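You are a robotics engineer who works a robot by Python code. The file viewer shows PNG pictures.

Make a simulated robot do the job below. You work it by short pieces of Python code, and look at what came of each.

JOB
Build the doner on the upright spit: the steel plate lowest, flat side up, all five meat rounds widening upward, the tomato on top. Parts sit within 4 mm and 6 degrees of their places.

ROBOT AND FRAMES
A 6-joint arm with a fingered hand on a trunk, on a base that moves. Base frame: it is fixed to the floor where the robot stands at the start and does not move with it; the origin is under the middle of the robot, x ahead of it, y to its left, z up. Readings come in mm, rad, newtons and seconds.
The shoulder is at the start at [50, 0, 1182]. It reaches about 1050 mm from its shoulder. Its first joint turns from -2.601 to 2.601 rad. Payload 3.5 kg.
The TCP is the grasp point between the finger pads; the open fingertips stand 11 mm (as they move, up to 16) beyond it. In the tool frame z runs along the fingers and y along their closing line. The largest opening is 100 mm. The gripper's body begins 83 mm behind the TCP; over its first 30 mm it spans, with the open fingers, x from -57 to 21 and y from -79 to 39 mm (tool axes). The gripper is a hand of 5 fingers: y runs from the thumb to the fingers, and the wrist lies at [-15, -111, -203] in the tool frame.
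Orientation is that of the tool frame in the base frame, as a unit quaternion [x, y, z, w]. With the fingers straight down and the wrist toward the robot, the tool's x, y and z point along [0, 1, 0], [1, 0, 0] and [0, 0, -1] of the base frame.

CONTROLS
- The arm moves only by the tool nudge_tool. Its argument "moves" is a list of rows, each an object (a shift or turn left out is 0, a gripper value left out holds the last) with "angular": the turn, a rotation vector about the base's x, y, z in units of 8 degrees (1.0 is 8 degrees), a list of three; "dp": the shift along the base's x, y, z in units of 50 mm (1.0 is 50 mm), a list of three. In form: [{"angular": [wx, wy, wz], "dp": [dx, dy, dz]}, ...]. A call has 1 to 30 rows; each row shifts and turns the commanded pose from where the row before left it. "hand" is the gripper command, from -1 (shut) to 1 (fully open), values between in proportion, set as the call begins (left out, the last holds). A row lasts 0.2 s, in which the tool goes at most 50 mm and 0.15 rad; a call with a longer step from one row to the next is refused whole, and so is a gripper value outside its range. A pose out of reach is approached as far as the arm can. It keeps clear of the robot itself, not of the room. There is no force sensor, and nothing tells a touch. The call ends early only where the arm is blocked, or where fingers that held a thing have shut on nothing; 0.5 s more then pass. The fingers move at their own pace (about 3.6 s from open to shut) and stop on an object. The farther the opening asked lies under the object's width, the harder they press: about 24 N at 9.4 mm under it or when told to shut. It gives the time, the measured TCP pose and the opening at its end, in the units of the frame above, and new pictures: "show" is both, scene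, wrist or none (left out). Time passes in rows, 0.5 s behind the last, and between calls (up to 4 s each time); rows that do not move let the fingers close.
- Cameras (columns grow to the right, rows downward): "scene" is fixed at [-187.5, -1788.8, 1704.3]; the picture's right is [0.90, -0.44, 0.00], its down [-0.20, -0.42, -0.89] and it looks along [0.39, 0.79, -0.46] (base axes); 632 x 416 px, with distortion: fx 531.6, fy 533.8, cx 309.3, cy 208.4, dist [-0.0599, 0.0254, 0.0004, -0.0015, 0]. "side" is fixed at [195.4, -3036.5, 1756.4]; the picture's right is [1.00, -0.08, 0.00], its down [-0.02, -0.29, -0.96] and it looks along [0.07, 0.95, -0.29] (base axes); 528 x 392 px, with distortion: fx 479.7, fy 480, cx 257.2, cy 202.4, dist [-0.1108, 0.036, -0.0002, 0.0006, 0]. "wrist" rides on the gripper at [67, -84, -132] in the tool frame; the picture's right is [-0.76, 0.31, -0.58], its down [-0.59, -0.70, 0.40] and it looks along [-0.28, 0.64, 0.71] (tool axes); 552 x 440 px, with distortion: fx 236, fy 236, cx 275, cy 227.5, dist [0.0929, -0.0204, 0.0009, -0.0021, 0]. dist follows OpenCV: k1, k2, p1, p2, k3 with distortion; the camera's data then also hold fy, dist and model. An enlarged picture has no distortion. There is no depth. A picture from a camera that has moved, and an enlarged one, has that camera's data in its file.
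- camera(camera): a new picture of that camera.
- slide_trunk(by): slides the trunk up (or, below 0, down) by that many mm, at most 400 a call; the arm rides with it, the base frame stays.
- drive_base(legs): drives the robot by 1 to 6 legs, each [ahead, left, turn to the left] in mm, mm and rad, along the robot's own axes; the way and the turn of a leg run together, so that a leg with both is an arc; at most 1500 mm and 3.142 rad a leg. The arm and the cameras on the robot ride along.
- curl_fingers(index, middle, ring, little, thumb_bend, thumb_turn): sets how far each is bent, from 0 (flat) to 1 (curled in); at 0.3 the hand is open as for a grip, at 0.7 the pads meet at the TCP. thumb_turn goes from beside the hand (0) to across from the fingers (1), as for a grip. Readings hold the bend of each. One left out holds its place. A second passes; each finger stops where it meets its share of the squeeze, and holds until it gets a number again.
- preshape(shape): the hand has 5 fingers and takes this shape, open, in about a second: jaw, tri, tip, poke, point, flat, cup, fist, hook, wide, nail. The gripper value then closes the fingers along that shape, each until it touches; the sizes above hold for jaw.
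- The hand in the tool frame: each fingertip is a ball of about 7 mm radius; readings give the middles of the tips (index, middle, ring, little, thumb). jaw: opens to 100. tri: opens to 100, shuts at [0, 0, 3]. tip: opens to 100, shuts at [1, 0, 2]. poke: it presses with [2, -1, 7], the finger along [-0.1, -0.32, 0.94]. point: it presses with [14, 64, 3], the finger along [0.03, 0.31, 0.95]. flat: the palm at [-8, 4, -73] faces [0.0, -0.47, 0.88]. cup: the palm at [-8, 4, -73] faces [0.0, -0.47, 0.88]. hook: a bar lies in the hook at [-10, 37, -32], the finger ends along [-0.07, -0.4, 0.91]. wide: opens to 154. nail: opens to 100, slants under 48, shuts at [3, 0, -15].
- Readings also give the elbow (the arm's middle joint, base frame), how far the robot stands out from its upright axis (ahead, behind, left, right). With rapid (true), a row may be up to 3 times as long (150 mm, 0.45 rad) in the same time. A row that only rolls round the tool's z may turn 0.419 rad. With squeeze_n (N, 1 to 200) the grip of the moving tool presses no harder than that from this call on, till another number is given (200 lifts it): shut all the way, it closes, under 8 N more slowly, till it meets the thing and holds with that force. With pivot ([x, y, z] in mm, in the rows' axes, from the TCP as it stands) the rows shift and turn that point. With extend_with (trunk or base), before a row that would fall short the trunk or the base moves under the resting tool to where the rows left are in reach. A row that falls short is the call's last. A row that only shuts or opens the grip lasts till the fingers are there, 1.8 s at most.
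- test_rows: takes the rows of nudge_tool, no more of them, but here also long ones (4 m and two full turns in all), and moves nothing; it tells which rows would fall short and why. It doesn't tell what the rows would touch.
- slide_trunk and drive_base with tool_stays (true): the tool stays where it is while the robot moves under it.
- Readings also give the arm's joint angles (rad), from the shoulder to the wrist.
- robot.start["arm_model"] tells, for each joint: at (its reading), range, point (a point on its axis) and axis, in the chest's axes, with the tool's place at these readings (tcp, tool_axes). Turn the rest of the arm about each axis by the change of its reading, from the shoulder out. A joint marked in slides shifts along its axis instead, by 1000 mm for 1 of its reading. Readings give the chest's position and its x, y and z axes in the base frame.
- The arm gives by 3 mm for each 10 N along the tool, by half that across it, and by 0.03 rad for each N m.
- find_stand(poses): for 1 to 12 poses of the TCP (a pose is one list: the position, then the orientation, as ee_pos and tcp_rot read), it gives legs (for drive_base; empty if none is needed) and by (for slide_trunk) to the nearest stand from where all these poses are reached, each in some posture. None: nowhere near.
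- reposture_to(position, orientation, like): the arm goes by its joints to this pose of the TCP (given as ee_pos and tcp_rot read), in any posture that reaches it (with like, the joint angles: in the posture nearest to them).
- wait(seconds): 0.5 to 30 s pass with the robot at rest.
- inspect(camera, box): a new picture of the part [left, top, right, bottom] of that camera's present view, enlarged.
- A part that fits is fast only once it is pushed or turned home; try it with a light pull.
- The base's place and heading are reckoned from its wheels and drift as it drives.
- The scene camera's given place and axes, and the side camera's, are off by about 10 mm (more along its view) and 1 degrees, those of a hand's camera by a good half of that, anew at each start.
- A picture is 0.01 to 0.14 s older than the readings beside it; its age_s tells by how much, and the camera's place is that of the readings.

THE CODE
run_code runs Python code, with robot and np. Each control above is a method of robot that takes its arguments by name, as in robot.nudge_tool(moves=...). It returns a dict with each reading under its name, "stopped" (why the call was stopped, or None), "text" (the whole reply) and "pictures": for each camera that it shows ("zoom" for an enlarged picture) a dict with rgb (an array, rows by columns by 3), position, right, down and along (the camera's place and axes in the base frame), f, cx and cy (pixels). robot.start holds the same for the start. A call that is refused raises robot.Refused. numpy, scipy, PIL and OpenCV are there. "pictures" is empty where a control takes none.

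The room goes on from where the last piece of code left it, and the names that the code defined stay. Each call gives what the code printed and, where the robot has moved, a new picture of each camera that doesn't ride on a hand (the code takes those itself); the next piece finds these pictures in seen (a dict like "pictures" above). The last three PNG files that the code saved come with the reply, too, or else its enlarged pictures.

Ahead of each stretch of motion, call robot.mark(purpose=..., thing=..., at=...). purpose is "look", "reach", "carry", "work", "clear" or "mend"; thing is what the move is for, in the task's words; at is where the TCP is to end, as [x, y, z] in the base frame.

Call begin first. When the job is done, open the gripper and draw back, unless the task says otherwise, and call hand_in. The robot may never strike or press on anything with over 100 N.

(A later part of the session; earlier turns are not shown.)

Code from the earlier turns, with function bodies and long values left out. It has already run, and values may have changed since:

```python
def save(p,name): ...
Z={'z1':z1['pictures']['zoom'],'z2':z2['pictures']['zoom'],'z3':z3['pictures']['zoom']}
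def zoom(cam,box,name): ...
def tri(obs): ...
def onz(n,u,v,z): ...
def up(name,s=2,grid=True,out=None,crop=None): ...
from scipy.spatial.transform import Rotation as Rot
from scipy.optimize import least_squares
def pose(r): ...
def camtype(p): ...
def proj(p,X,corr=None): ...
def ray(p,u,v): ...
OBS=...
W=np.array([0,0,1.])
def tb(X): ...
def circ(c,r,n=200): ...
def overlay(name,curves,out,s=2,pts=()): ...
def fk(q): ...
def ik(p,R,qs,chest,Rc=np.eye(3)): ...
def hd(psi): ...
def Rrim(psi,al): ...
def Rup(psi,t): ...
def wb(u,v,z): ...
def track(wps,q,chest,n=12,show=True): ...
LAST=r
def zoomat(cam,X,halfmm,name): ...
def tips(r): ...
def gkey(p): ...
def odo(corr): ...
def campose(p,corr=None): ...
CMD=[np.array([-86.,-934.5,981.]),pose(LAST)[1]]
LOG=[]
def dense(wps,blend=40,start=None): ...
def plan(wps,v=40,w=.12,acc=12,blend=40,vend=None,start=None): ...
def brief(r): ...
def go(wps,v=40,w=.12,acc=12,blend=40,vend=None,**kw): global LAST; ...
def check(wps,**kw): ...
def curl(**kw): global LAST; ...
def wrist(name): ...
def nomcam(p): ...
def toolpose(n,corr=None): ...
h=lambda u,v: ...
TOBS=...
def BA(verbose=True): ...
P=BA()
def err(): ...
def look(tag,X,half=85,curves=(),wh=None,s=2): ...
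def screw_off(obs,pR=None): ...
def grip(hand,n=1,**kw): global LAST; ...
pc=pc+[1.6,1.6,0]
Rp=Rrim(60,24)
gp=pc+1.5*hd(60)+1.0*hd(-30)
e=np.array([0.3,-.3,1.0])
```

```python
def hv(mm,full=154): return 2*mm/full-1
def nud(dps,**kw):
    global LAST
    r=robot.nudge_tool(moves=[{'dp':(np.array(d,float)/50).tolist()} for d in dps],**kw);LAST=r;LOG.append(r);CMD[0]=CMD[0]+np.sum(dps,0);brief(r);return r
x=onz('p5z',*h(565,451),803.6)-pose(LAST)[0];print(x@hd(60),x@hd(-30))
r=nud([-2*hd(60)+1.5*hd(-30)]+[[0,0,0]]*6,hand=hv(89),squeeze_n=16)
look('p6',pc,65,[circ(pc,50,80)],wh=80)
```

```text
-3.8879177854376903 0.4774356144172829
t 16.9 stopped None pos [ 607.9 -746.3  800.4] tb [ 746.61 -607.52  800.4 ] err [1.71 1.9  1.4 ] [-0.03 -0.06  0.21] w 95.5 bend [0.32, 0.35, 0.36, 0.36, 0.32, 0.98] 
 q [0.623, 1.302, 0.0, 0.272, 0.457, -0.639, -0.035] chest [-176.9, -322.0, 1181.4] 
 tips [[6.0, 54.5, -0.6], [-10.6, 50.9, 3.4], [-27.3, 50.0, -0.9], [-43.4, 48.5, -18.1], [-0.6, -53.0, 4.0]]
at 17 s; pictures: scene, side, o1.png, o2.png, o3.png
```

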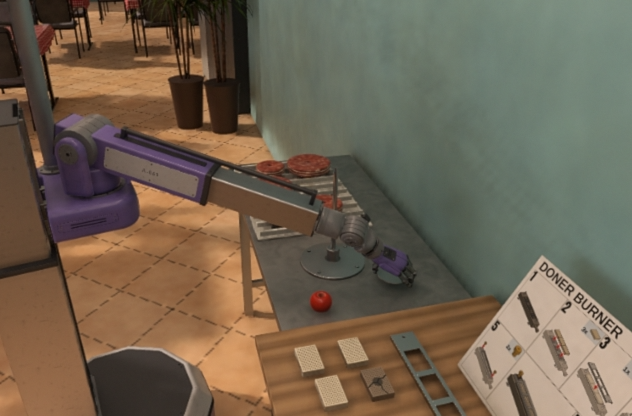

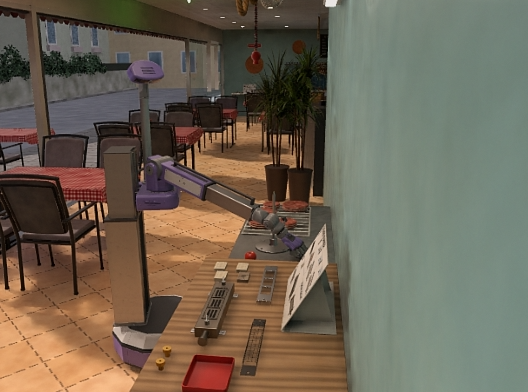

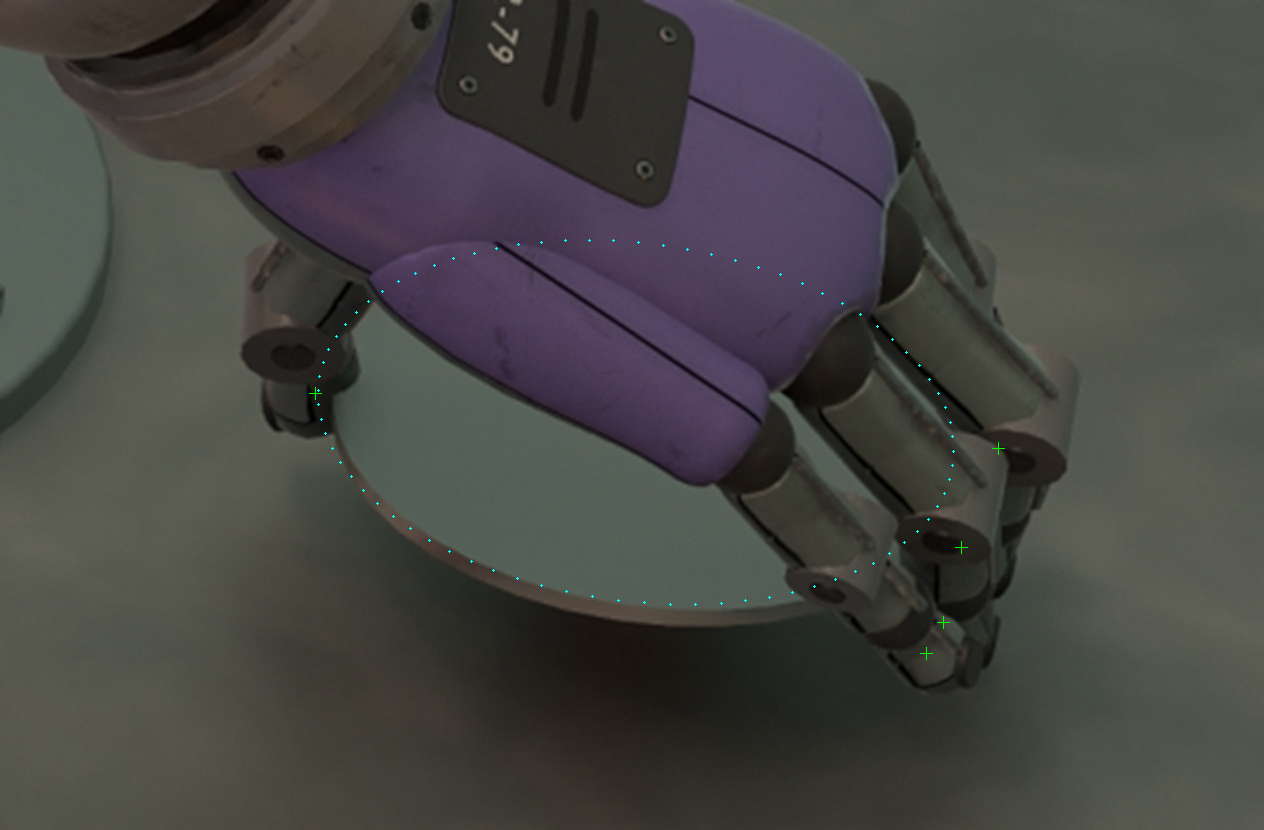

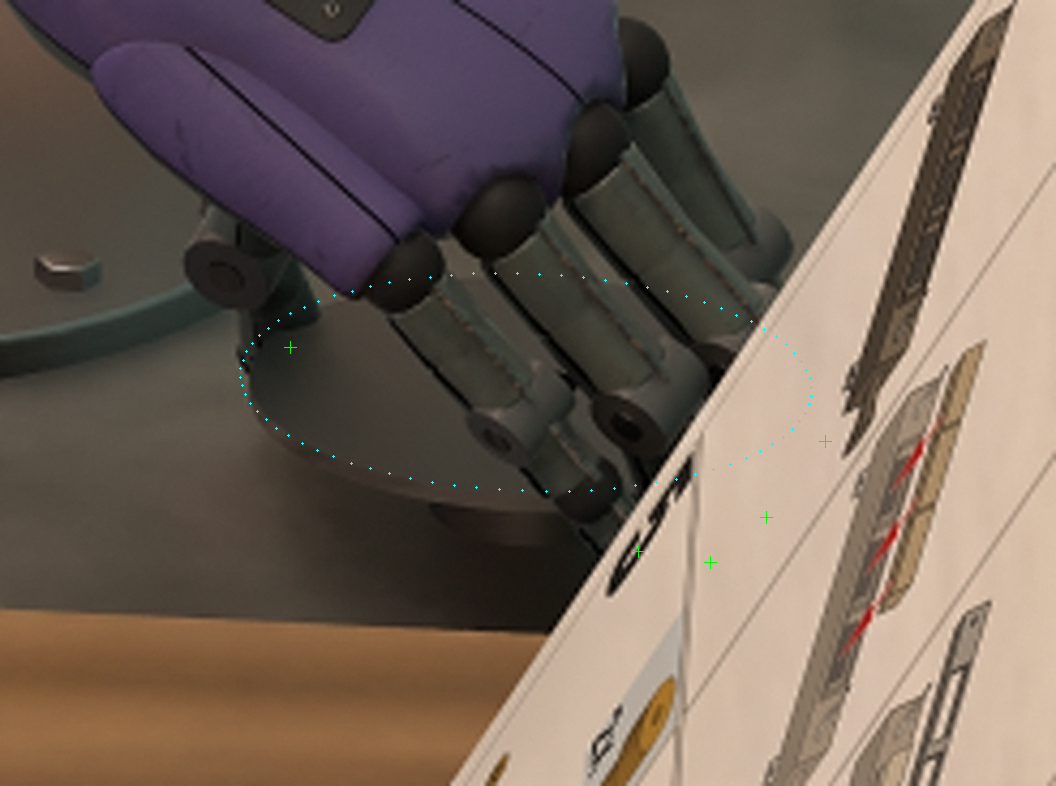

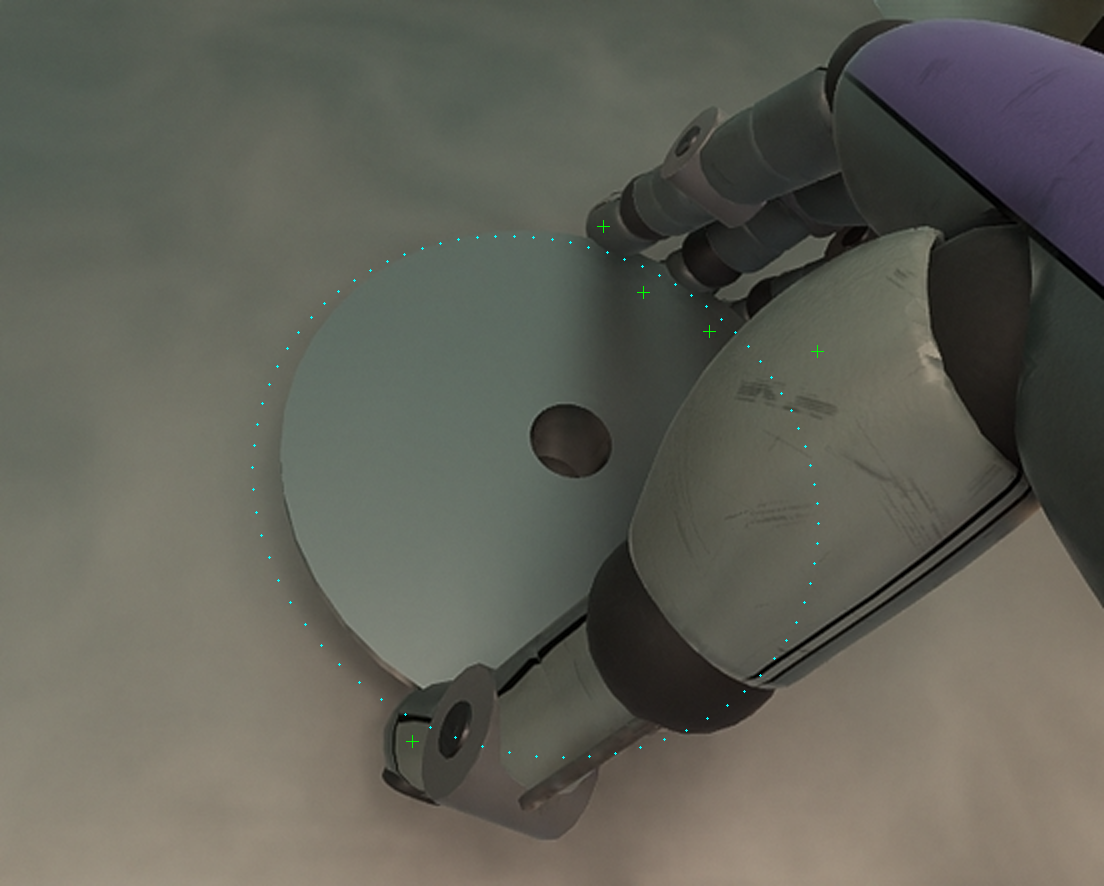

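```python
SP=(P['tip']+P['collar'])/2;SP[2]=0
robot.mark(purpose='carry',thing='steel plate',at=(SP+[0,0,850]).tolist())
r=go([(CMD[0]+[0,0,40],None)],v=14,acc=5)
look('p7',pc+[0,0,40],65,[circ(pc+[0,0,40],50,80)],wh=80)
```

```text
6 rows
t 18.6 stopped None pos [ 607.2 -747.3  840.2] tb [ 746.13 -608.64  840.2 ] err [1.01 0.9  1.2 ] [0.05 0.1  0.14] w 87.2 bend [0.37, 0.34, 0.42, 0.43, 0.34, 0.99] 
 q [0.623, 1.353, 0.0, 0.262, 0.426, -0.686, 0.003] chest [-176.6, -322.3, 1181.4] 
 tips [[5.6, 47.9, 1.5], [-11.7, 52.2, 3.4], [-26.9, 42.7, 0.2], [-42.4, 41.7, -15.3], [-0.1, -52.1, 2.8]]
at 19 s; pictures: scene, side, o1.png, o2.png, o3.png
```

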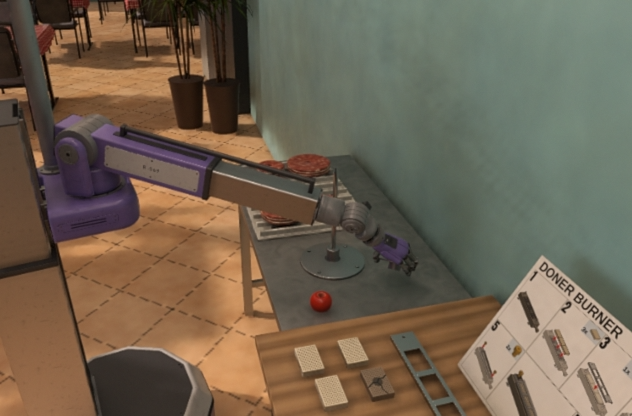

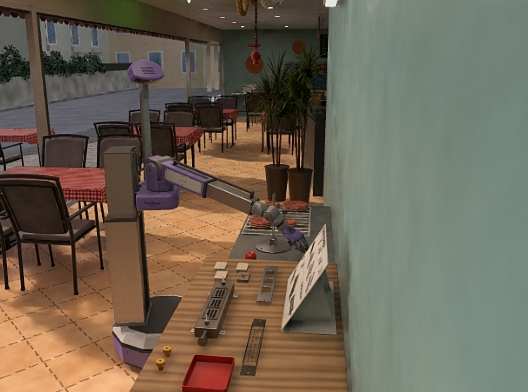

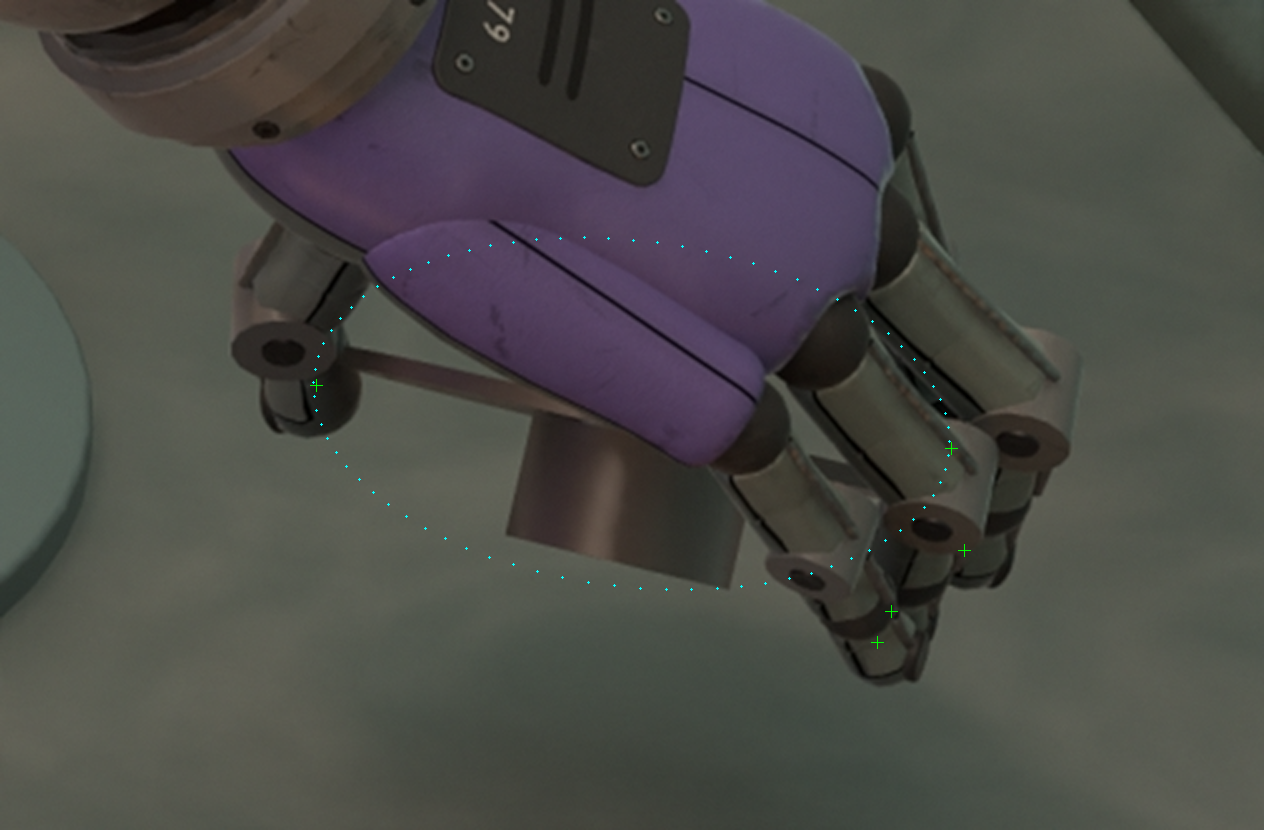

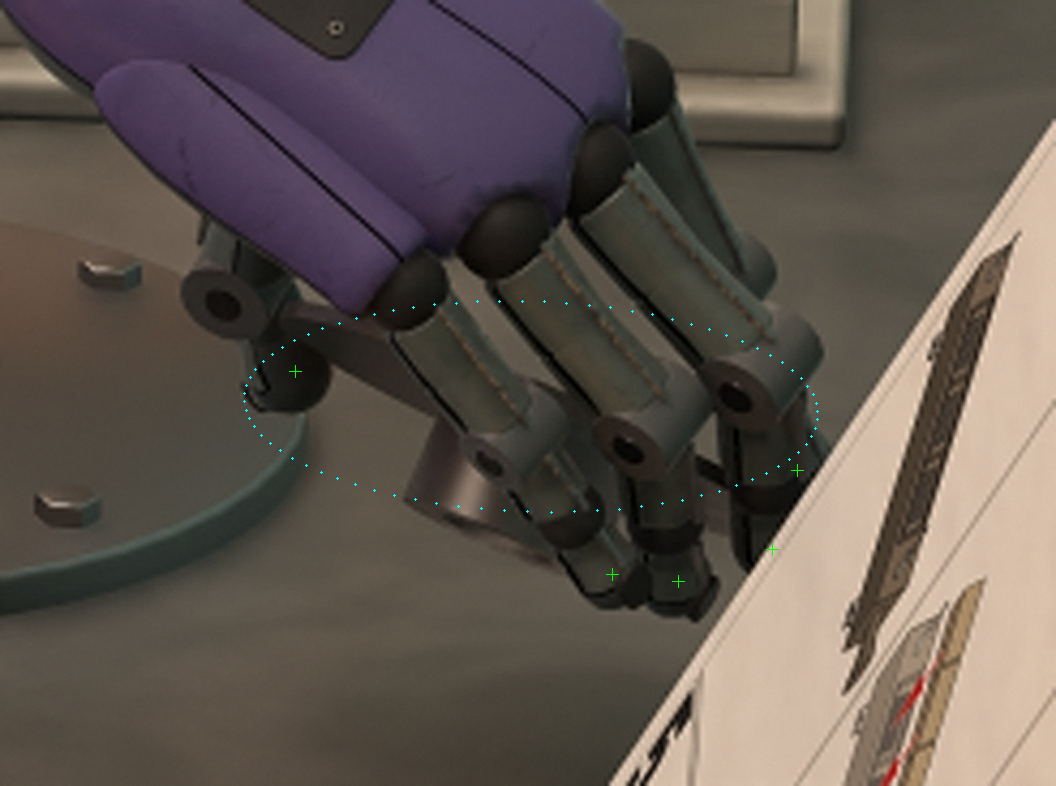

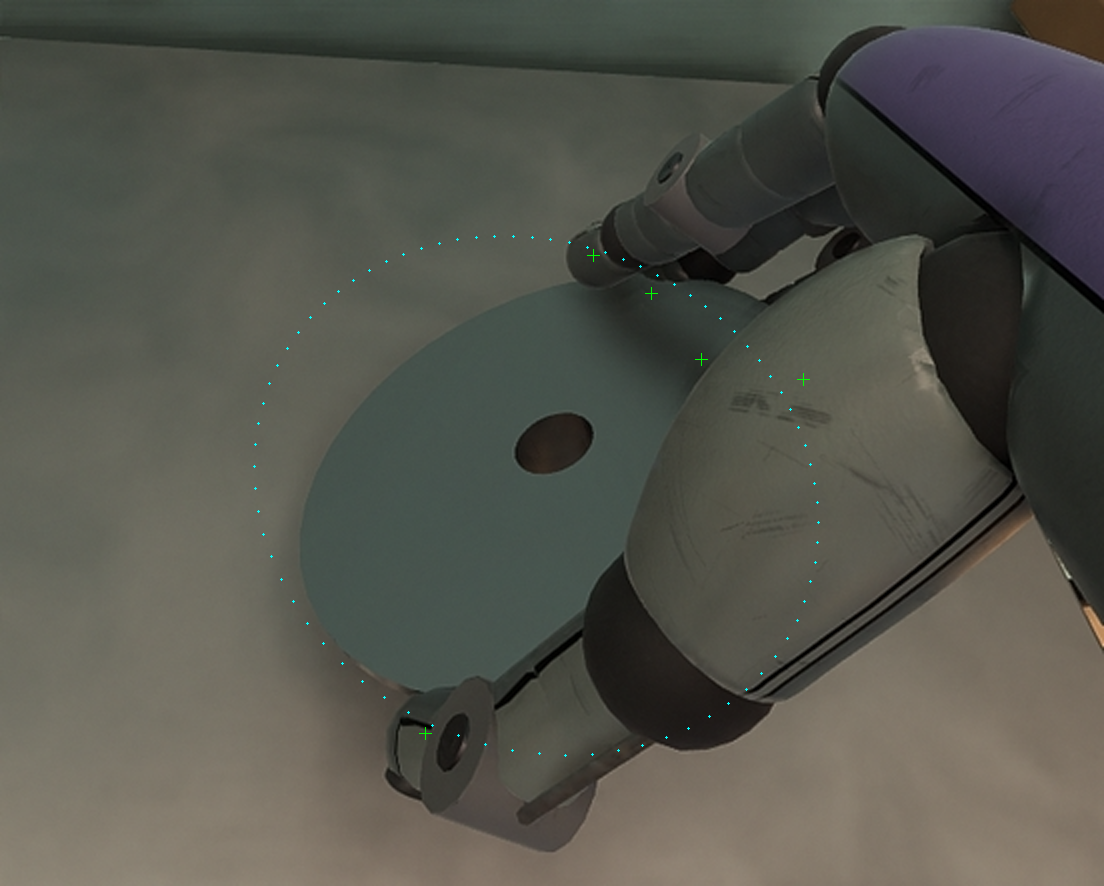

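```python
look('p8',pc+[0,0,40],65,[],wh=80)
print(np.abs(Z['p8z']['rgb'].astype(int)-Z['p7z']['rgb']).mean())
```

```text
10.236156094262876
at 19 s; pictures: o1.png, o2.png, o3.png
```

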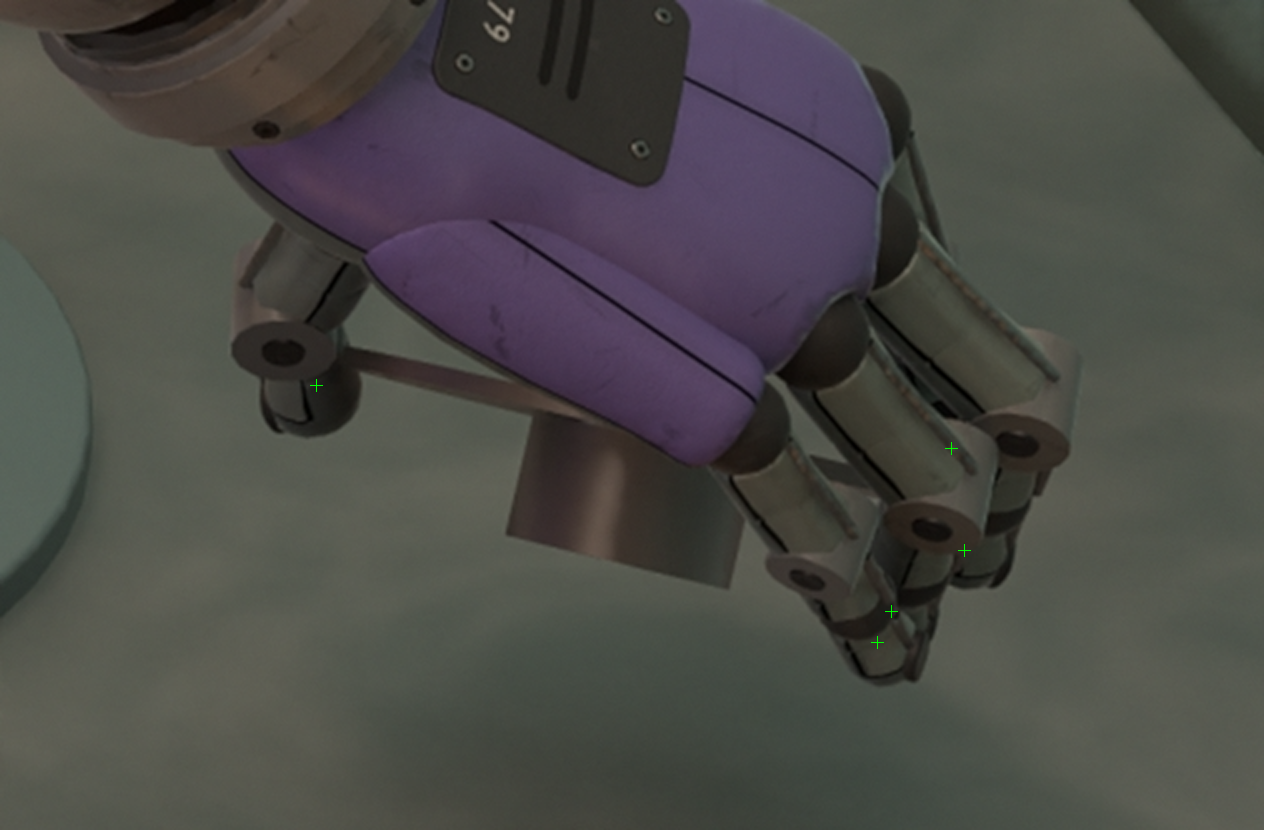

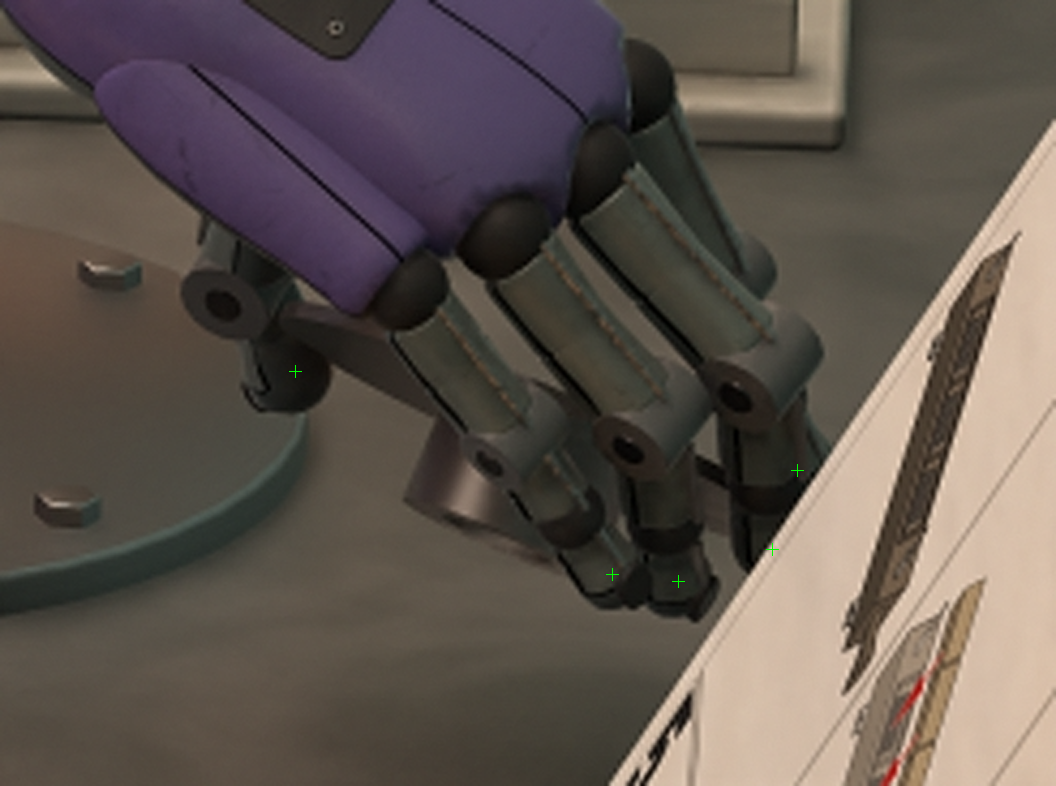

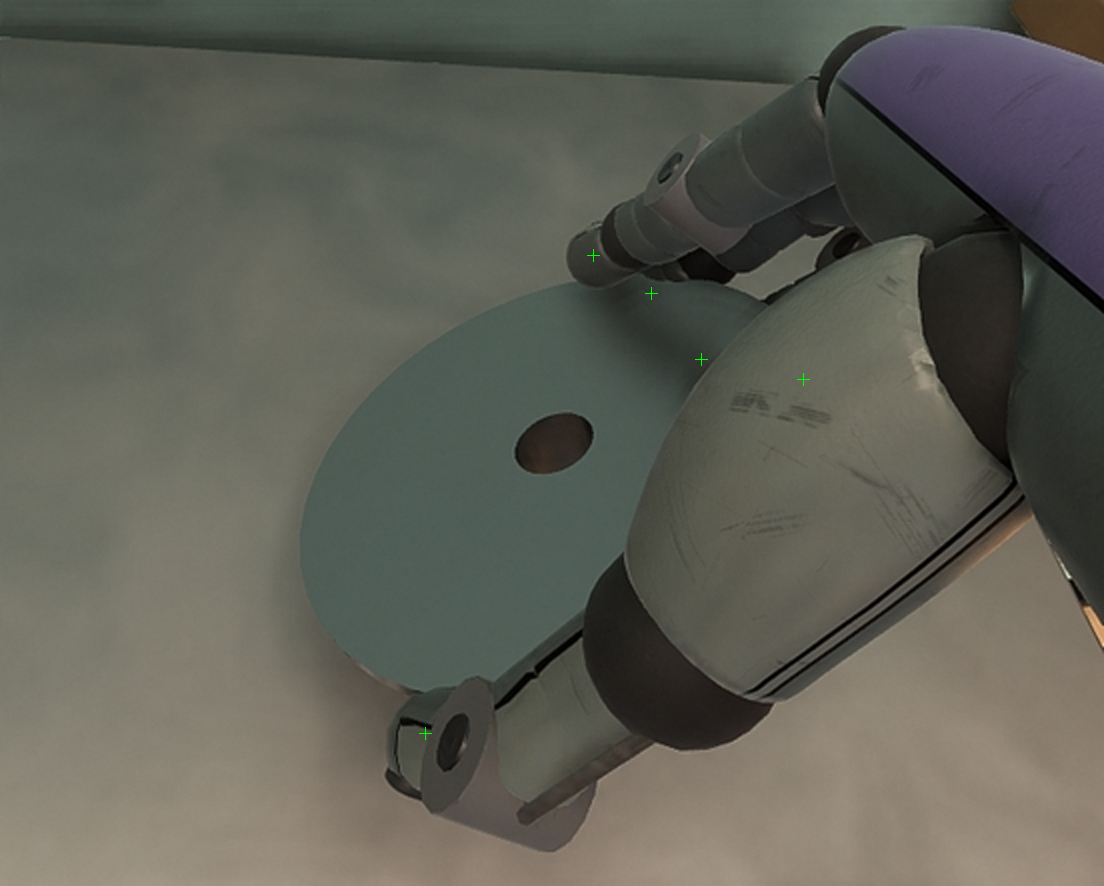

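```python
def nrm(a): n=np.array([a[0],a[1],1.]);return n/np.linalg.norm(n)
def circ3(c,n,r,k=120):
    a=np.cross(n,[1,0,0.]);a/=np.linalg.norm(a);b=np.cross(n,a);t=np.linspace(0,2*np.pi,k)
    return np.array(c)+r*(np.outer(np.cos(t),a)+np.outer(np.sin(t),b))
def segd(q,p):
    a,b=q[:-1],q[1:];d=b-a;t=np.clip(((p-a)*d).sum(1)/(d*d).sum(1),0,1);e=p-a-d*t[:,None];i=np.argmin((e*e).sum(1))
    return np.hypot(*e[i])*np.sign(d[i,0]*e[i,1]-d[i,1]*e[i,0])
def fitdisc(c0,n0,rims,cents):
    # rims: (image, radius, depth below top, [2x pixel points]); cents: (image, depth, u, v)
    def f(x):
        c,n=x[:3],nrm(x[3:]);r=[]
        for im,rad,dep,pts in rims:
            q=proj(im,circ3(c-dep*n,n,rad,240));r+=[segd(q,np.array(h(*p))) for p in pts]
        for im,dep,u,v in cents: r+=list(proj(im,c-dep*n)[0]-h(u,v))
        return np.array(r)
    s=least_squares(f,np.r_[c0,n0[0]/n0[2],n0[1]/n0[2]],x_scale=[1,1,1,.01,.01])
    c,n=s.x[:3],nrm(s.x[3:]);print('centre',c,'n',n.round(3).tolist(),'tilt %.1f'%np.degrees(np.arccos(n[2])),'res',s.fun.round(1));return c,n
rim=[('p8z',50,0,[(301,545),(318,465),(380,385),(470,320),(560,286),(700,281),(750,296),(325,632),(400,686)])]
c,n=fitdisc(pc+[0,0,40],W+.5*hd(60),rim,[('p8z',0,554,443.5)])
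c,n=fitdisc(c,n,rim+[('p8s',50,0,[(346,347),(480,374)])],[('p8z',0,554,443.5),('p8s',23,617,561)])
pT,RT=toolpose('p8w');cT=RT.T@(c-pT);nT=RT.T@n;print(cT,nT)
cur=[circ3(c,n,50),circ3(c-23*n,n,18,40)]
for k,o in zip('sdz','123'): overlay('p8'+k,cur,'o%s.png'%o,s=1)
```

```text
centre [ 607.54 -749.12  839.82] n [0.437, 0.359, 0.825] tilt 34.4 res [-1.   0.9 -0.2  0.  -0.1 -0.3  0.2  0.4  0.   0.1  0.2]
centre [ 607.18 -748.68  841.41] n [0.451, 0.357, 0.818] tilt 35.1 res [-1.8  0.5 -0.1  0.3 -0.  -1.3 -1.3 -0.2  0.4 -0.2 -0.3  0.3 -0.8 -1.7  1.7]
[ 0.83  0.45 -1.95] [ 0.85  0.1  -0.52]
at 19 s; pictures: o1.png, o2.png, o3.png
```

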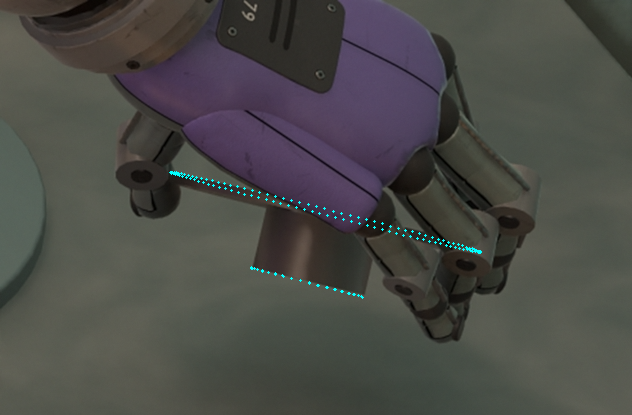

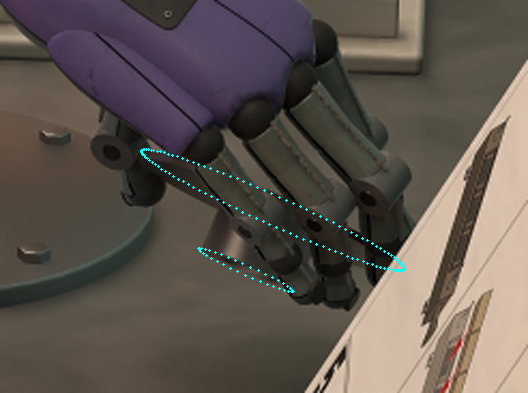

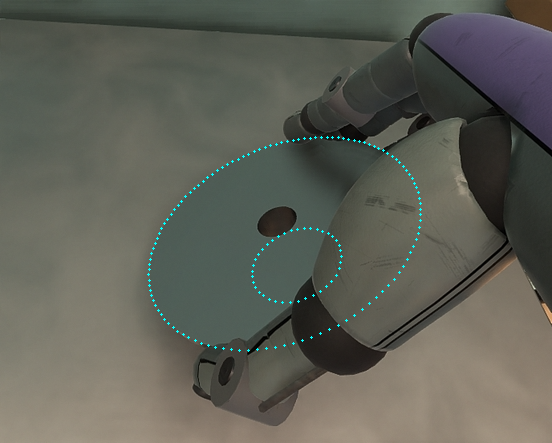

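```python
def level(R,nT):
    n=R@nT;ax=np.cross(n,W);s=np.linalg.norm(ax)
    return Rot.from_rotvec(ax/s*np.arctan2(s,n@W)).as_matrix()@R if s>1e-9 else R
E0=np.array([0.6,0.2,1.1])   # usual offset of true from commanded
RL=level(CMD[1],nT)
top=SP+[0,0,1129]-RL@cT-E0
mid=CMD[0]+(top-CMD[0])*[.35,.35,1]+[0,0,8]
wps=[(mid,RL),(top+[0,0,4],RL)]
rows=check(wps,v=30,w=.08,acc=8,blend=50);print(robot.test_rows(moves=rows)['text'])
r=go(wps,v=30,w=.08,acc=8,blend=50)
p,R=pose(r);c=p+R@cT;n=R@nT
look('p9',c-[0,0,15],65,[circ3(c,n,50,60),circ3(c-23*n,n,18,30)],wh=80)
```

```text
18 rows; q min [0.628, 1.349, 0.033, 0.432, -0.862, -0.07] max [0.713, 1.629, 0.261, 1.027, -0.682, 0.023] end [0.661, 1.629, 0.033, 1.002, -0.822, 0.023] dq [0.01 0.03 0.03 0.06 0.02 0.02]
every row is in reach
fingertips at the last pose, as now bent (base frame): [[530.0, -616.0, 1140.0], [528.0, -625.0, 1126.0], [514.0, -627.0, 1112.0], [500.0, -643.0, 1107.0], [455.0, -549.0, 1124.0]]
18 rows
t 22.7 stopped None pos [ 490.  -587.8 1131.9] tb [ 599.02 -476.22 1131.9 ] err [-0.21 -0.88  1.76] [-0.22  0.12 -0.26] w 88.5 bend [0.36, 0.35, 0.42, 0.43, 0.34, 0.98] 
 q [0.654, 1.634, 0.0, 0.035, 0.991, -0.817, 0.031] chest [-177.1, -321.9, 1181.4] 
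 tips [[5.4, 49.2, 2.2], [-12.6, 50.9, 4.6], [-26.9, 42.7, 0.2], [-42.4, 41.7, -15.3], [-0.6, -54.4, 2.3]]
at 23 s; pictures: scene, side, o1.png, o2.png, o3.png
```

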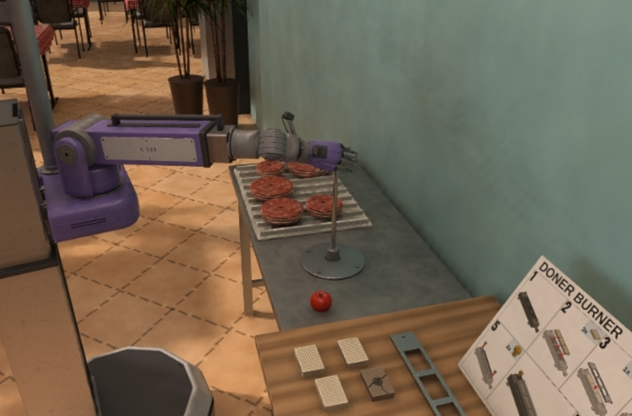

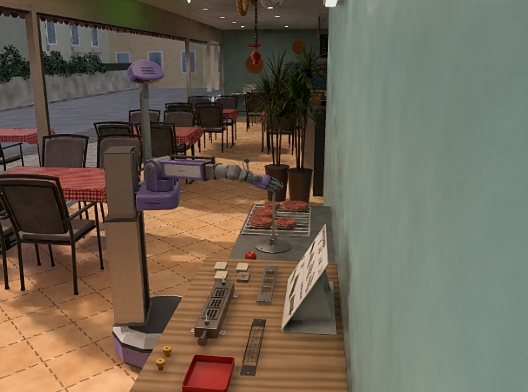

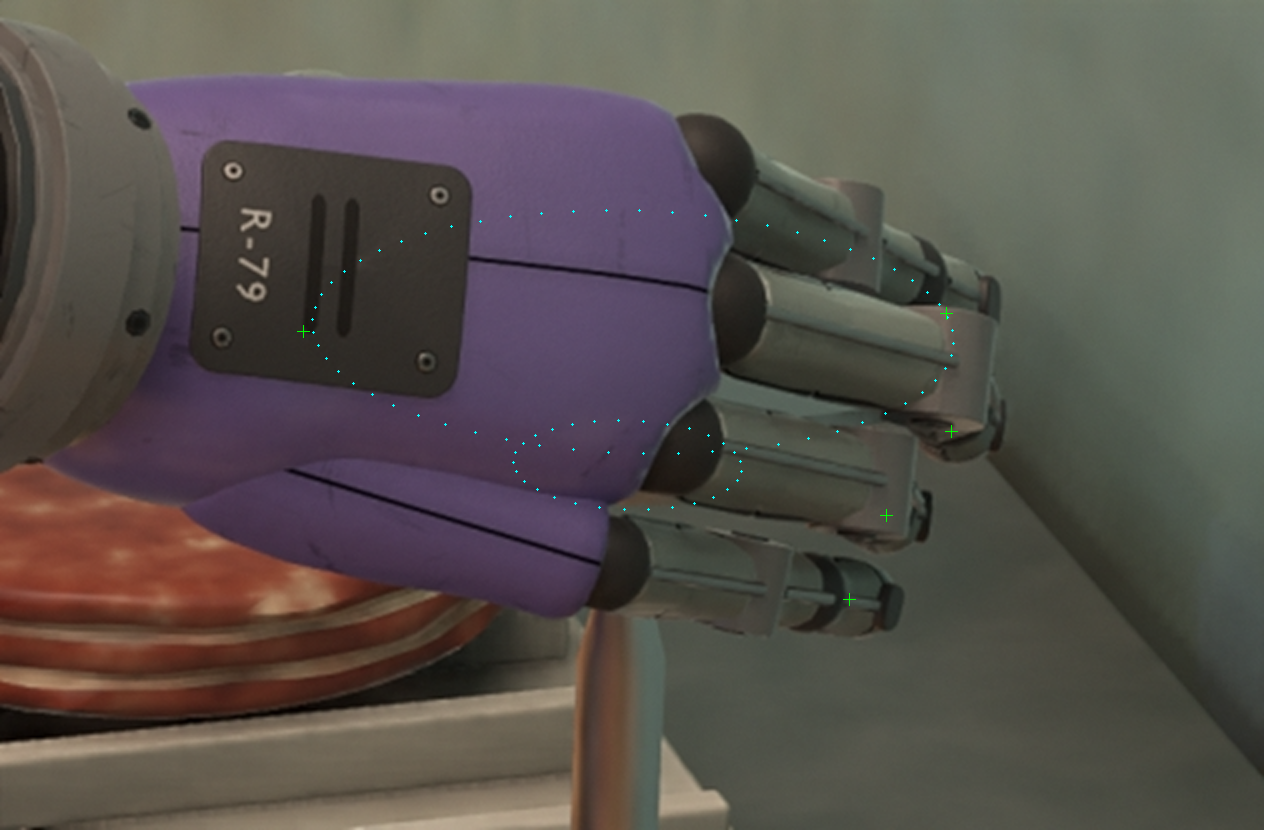

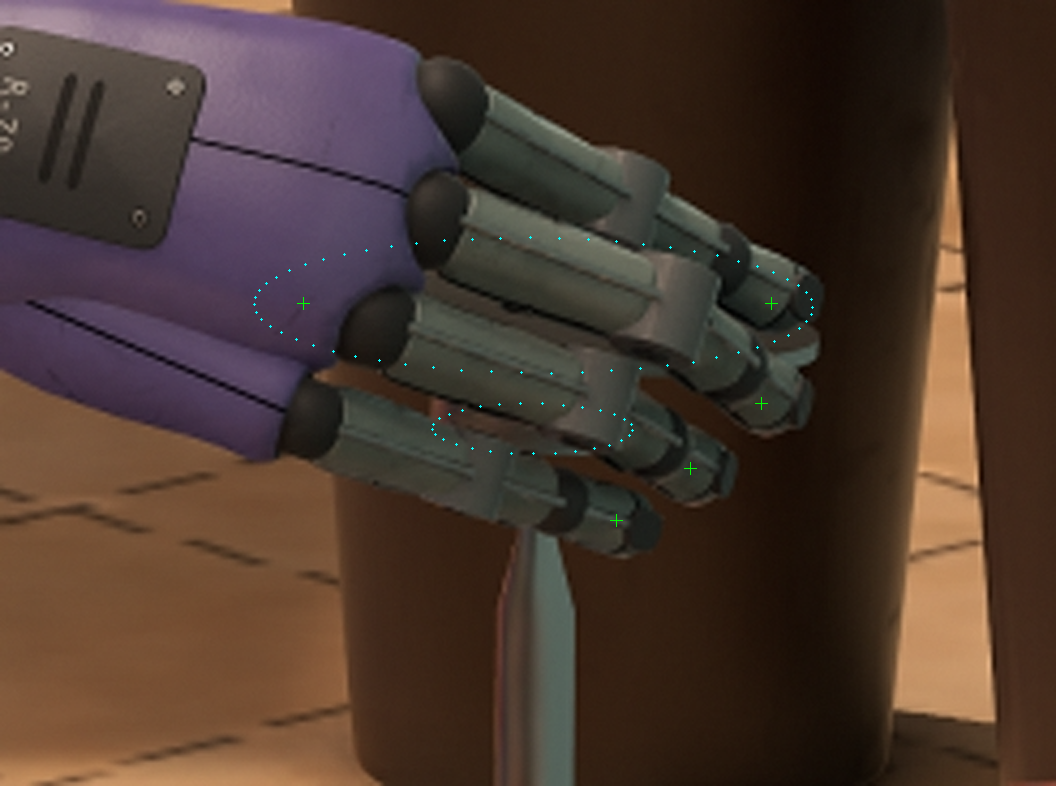

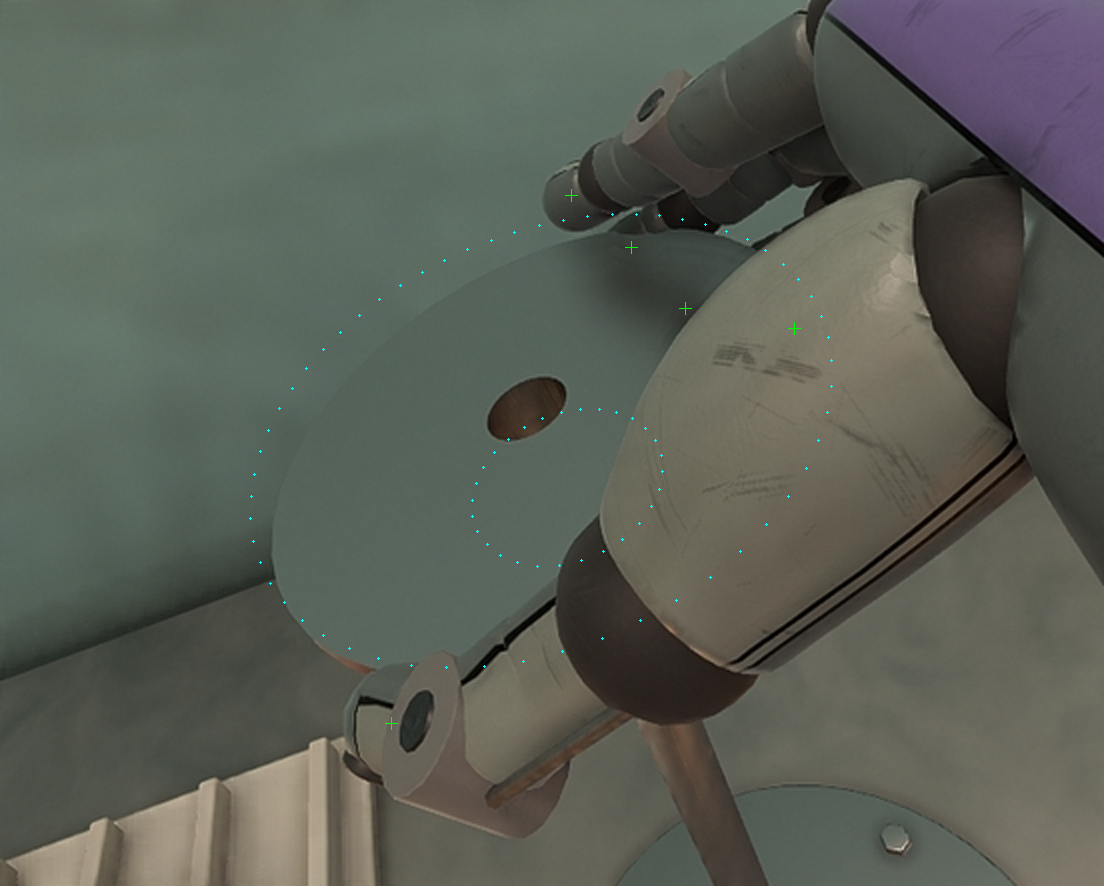

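```python
ob=[('sb','p9s',222,337),('sc','p9s',439,195),('sd','p9s',427,361),('f1','p9s',137,322),('sc','p9d',176,87),('sd','p9d',140,218)]
print(screw_off(ob))
for n_,im,u,v in ob: TOBS[n_].append(('p9w',im,*h(u,v)))
print([(b,proj('p9z',P[b])*2) for b in ('b1','b2','b3','b4')])
bn=min(('b1','b2','b3','b4'),key=lambda b:np.linalg.norm(proj('p9z',P[b])[0]-h(896,838)));OBS[bn].append(('p9z',*h(896,838)))
P=BA();SP=(P['tip']+P['collar'])/2;SP[2]=0
rim=[('p9z',50,0,[(272,545),(290,465),(345,385),(430,307),(520,259),(600,234),(690,231),(745,246),(290,610),(335,655)])]
c,n=fitdisc(c,n,rim,[('p9z',0,527,408.5)])
print('hub bottom',c-23*n-P['tip'])
spit=[SP+[0,0,z] for z in np.linspace(830,1096.6,60)]
look('p10',c-[0,0,15],65,[circ3(c,n,50,60),circ3(c-23*n,n,17.5,30),np.array(spit)],wh=110)
```

```text
(array([1.06, 0.37, 1.63]), array([ 0.06,  0.15, -0.06, -0.14, -0.67, -0.82,  0.11,  2.52,  0.14, -0.83,  0.59, -0.94]))
[('b1', array([[ 720.32, 1360.04]])), ('b2', array([[619.09, 939.77]])), ('b3', array([[894.29, 840.08]])), ('b4', array([[1081.77, 1229.2 ]]))]
cost 35.89278538064548 286
scene [-18.54   3.45  11.27] [-0.49  0.85 -0.37]
side [-3.2  -2.46  6.81] [0.4  0.42 0.3 ]
wrist [ 0.59  6.75 -4.71] [-0.37  0.15 -0.21]
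odo [-1.51  1.17  0.  ] [0.11]
(-170.6, -868.1, 1113.4) [0.19 0.15 0.57] [-0.07 -0.02 -0.07]
(9.2, -545.3, 1112.5) [ 0.14 -0.11 -0.23] [ 0.06 -0.    0.04]
(584.5, -676.4, 998.4) [ 0.53  0.89 -0.07] [0.05 0.04 0.01]
(367.1, -577.4, 1247.4) [-0.36 -0.52 -0.13] [-0.06  0.02 -0.01]
(515.2, -703.5, 950.9) [-0.66 -0.18  0.21] [ 0.01 -0.05  0.01]
b1 [ 443.12 -518.88  792.41] [ 539.14 -418.24  792.41] [1.11 1.21 0.91] maxres 0.8
b2 [ 560.02 -542.67  792.51] [ 658.43 -417.83  792.51] [1.16 1.22 0.91] maxres 0.6
b3 [ 535.66 -658.82  792.34] [ 658.14 -536.5   792.34] [1.   1.01 0.89] maxres 0.6
b4 [ 419.51 -634.43  792.35] [ 539.45 -536.17  792.35] [0.98 1.05 0.88] maxres 1.0
D [ 449.17 -299.36  839.81] [ 500.54 -202.05  839.81] [1.46 1.71 1.23] maxres 0.9
E [ 596.72 -328.5   839.76] [ 650.94 -200.67  839.76] [1.48 1.67 1.21] maxres 0.6
plate [ 642.24 -742.84  803.45] [ 779.53 -597.17  803.45] [1.02 0.98 0.85] maxres 0.7
tip [ 489.6  -588.57 1095.78] [ 598.79 -477.06 1095.78] [1.   1.13 0.92] maxres 0.9
A [552.43  45.24 840.33] [531.78 156.32 840.33] [2.24 3.68 1.58] maxres 0.7
B [707.96  11.3  840.49] [690.96 154.63 840.49] [2.34 3.52 1.57] maxres 0.8
C [ 485.36 -125.71  840.48] [500.76 -24.67 840.48] [1.85 3.07 1.53] maxres 0.4
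r1 [ 325.33 -385.55  783.4 ] [ 396.76 -311.56  783.4 ] [1.27 1.53 1.21] maxres 1.2
r2 [ 715.07 -466.42  782.87] [ 794.8  -311.72  782.87] [1.57 2.14 1.41] maxres 0.2
t1 [439.65 238.61 782.42] [382.12 322.81 782.42] [2.55 4.75 1.7 ] maxres 0.7
t2 [973.52 125.05 782.75] [927.93 319.87 782.75] [3.16 4.26 1.67] maxres 0.3
collar [ 489.69 -588.74  830.28] [ 598.9  -477.2   830.28] [1.   1.08 0.95] maxres 1.2
tom [ 350.45 -775.31  827.63] [ 500.39 -688.13  827.63] [0.85 0.94 0.88] maxres 0.3
rib1L [ 338.46 -370.81  807.23] [ 406.62 -294.47  807.23] [1.28 1.53 1.18] maxres 0.5
rib1R [ 708.51 -449.63  807.33] [ 784.96 -296.61  807.33] [1.69 2.48 1.58] maxres 0.2
plate2 [ 577.61 -761.58  803.41] [ 720.05 -628.62  803.41] [0.83 0.8  0.82] maxres 0.7
sb [ -24.45  -27.51 -128.98] [(-0.2, -0.1), (-0.2, 0.1), (0.1, 0.1), (0.0, 0.2), (0.2, 0.0), (0.2, -0.2), (-0.2, 0.1)]
sc [   0.03   -1.28 -113.28] [(-0.5, 0.1), (0.4, -0.5), (0.2, -0.0), (0.2, 0.3), (-0.6, -0.0), (0.3, 0.2), (0.1, -0.1)]
sd [ -24.14   -1.31 -113.11] [(-0.5, 0.4), (-0.3, 1.1), (-0.3, -0.1), (0.5, -0.1), (3.1, -2.7), (-0.3, 0.1), (-0.1, 0.3), (-0.6, -0.2), (0.1, -0.1)]
f1 [ -26.05  -34.4  -147.71] [(0.2, -0.3), (-0.1, 0.0), (0.5, -0.4), (-0.9, 0.6), (0.2, -0.1), (0.0, 0.6)]
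f2 [ -44.3   -53.38 -133.34] [(0.5, -0.3), (0.1, -0.1), (0.5, 0.1), (-0.8, -0.4), (-0.9, 0.9), (0.3, -0.1)]
[(-0.4, -0.6), (-1.0, 0.7), (-0.7, -1.5), (2.2, -0.0), (-1.7, 0.1), (1.7, 1.0), (1.3, -2.1), (2.1, -3.1), (2.5, -0.6), (3.1, 0.3), (-5.2, -9.9), (-0.7, 0.3), (-0.3, 0.2), (0.3, 0.2), (3.0, -1.2), (1.9, -0.4), (-3.5, -0.8)]
centre [ 490.99 -587.99 1129.5 ] n [0.096, 0.089, 0.991] tilt 7.5 res [ 0.1  0.5 -0.7  0.2 -0.2  0.3 -0.2 -0.1 -0.5  0.4 -0.   0.3]
hub bottom [-0.82 -1.48 10.92]
at 23 s; pictures: o1.png, o2.png, o3.png
```

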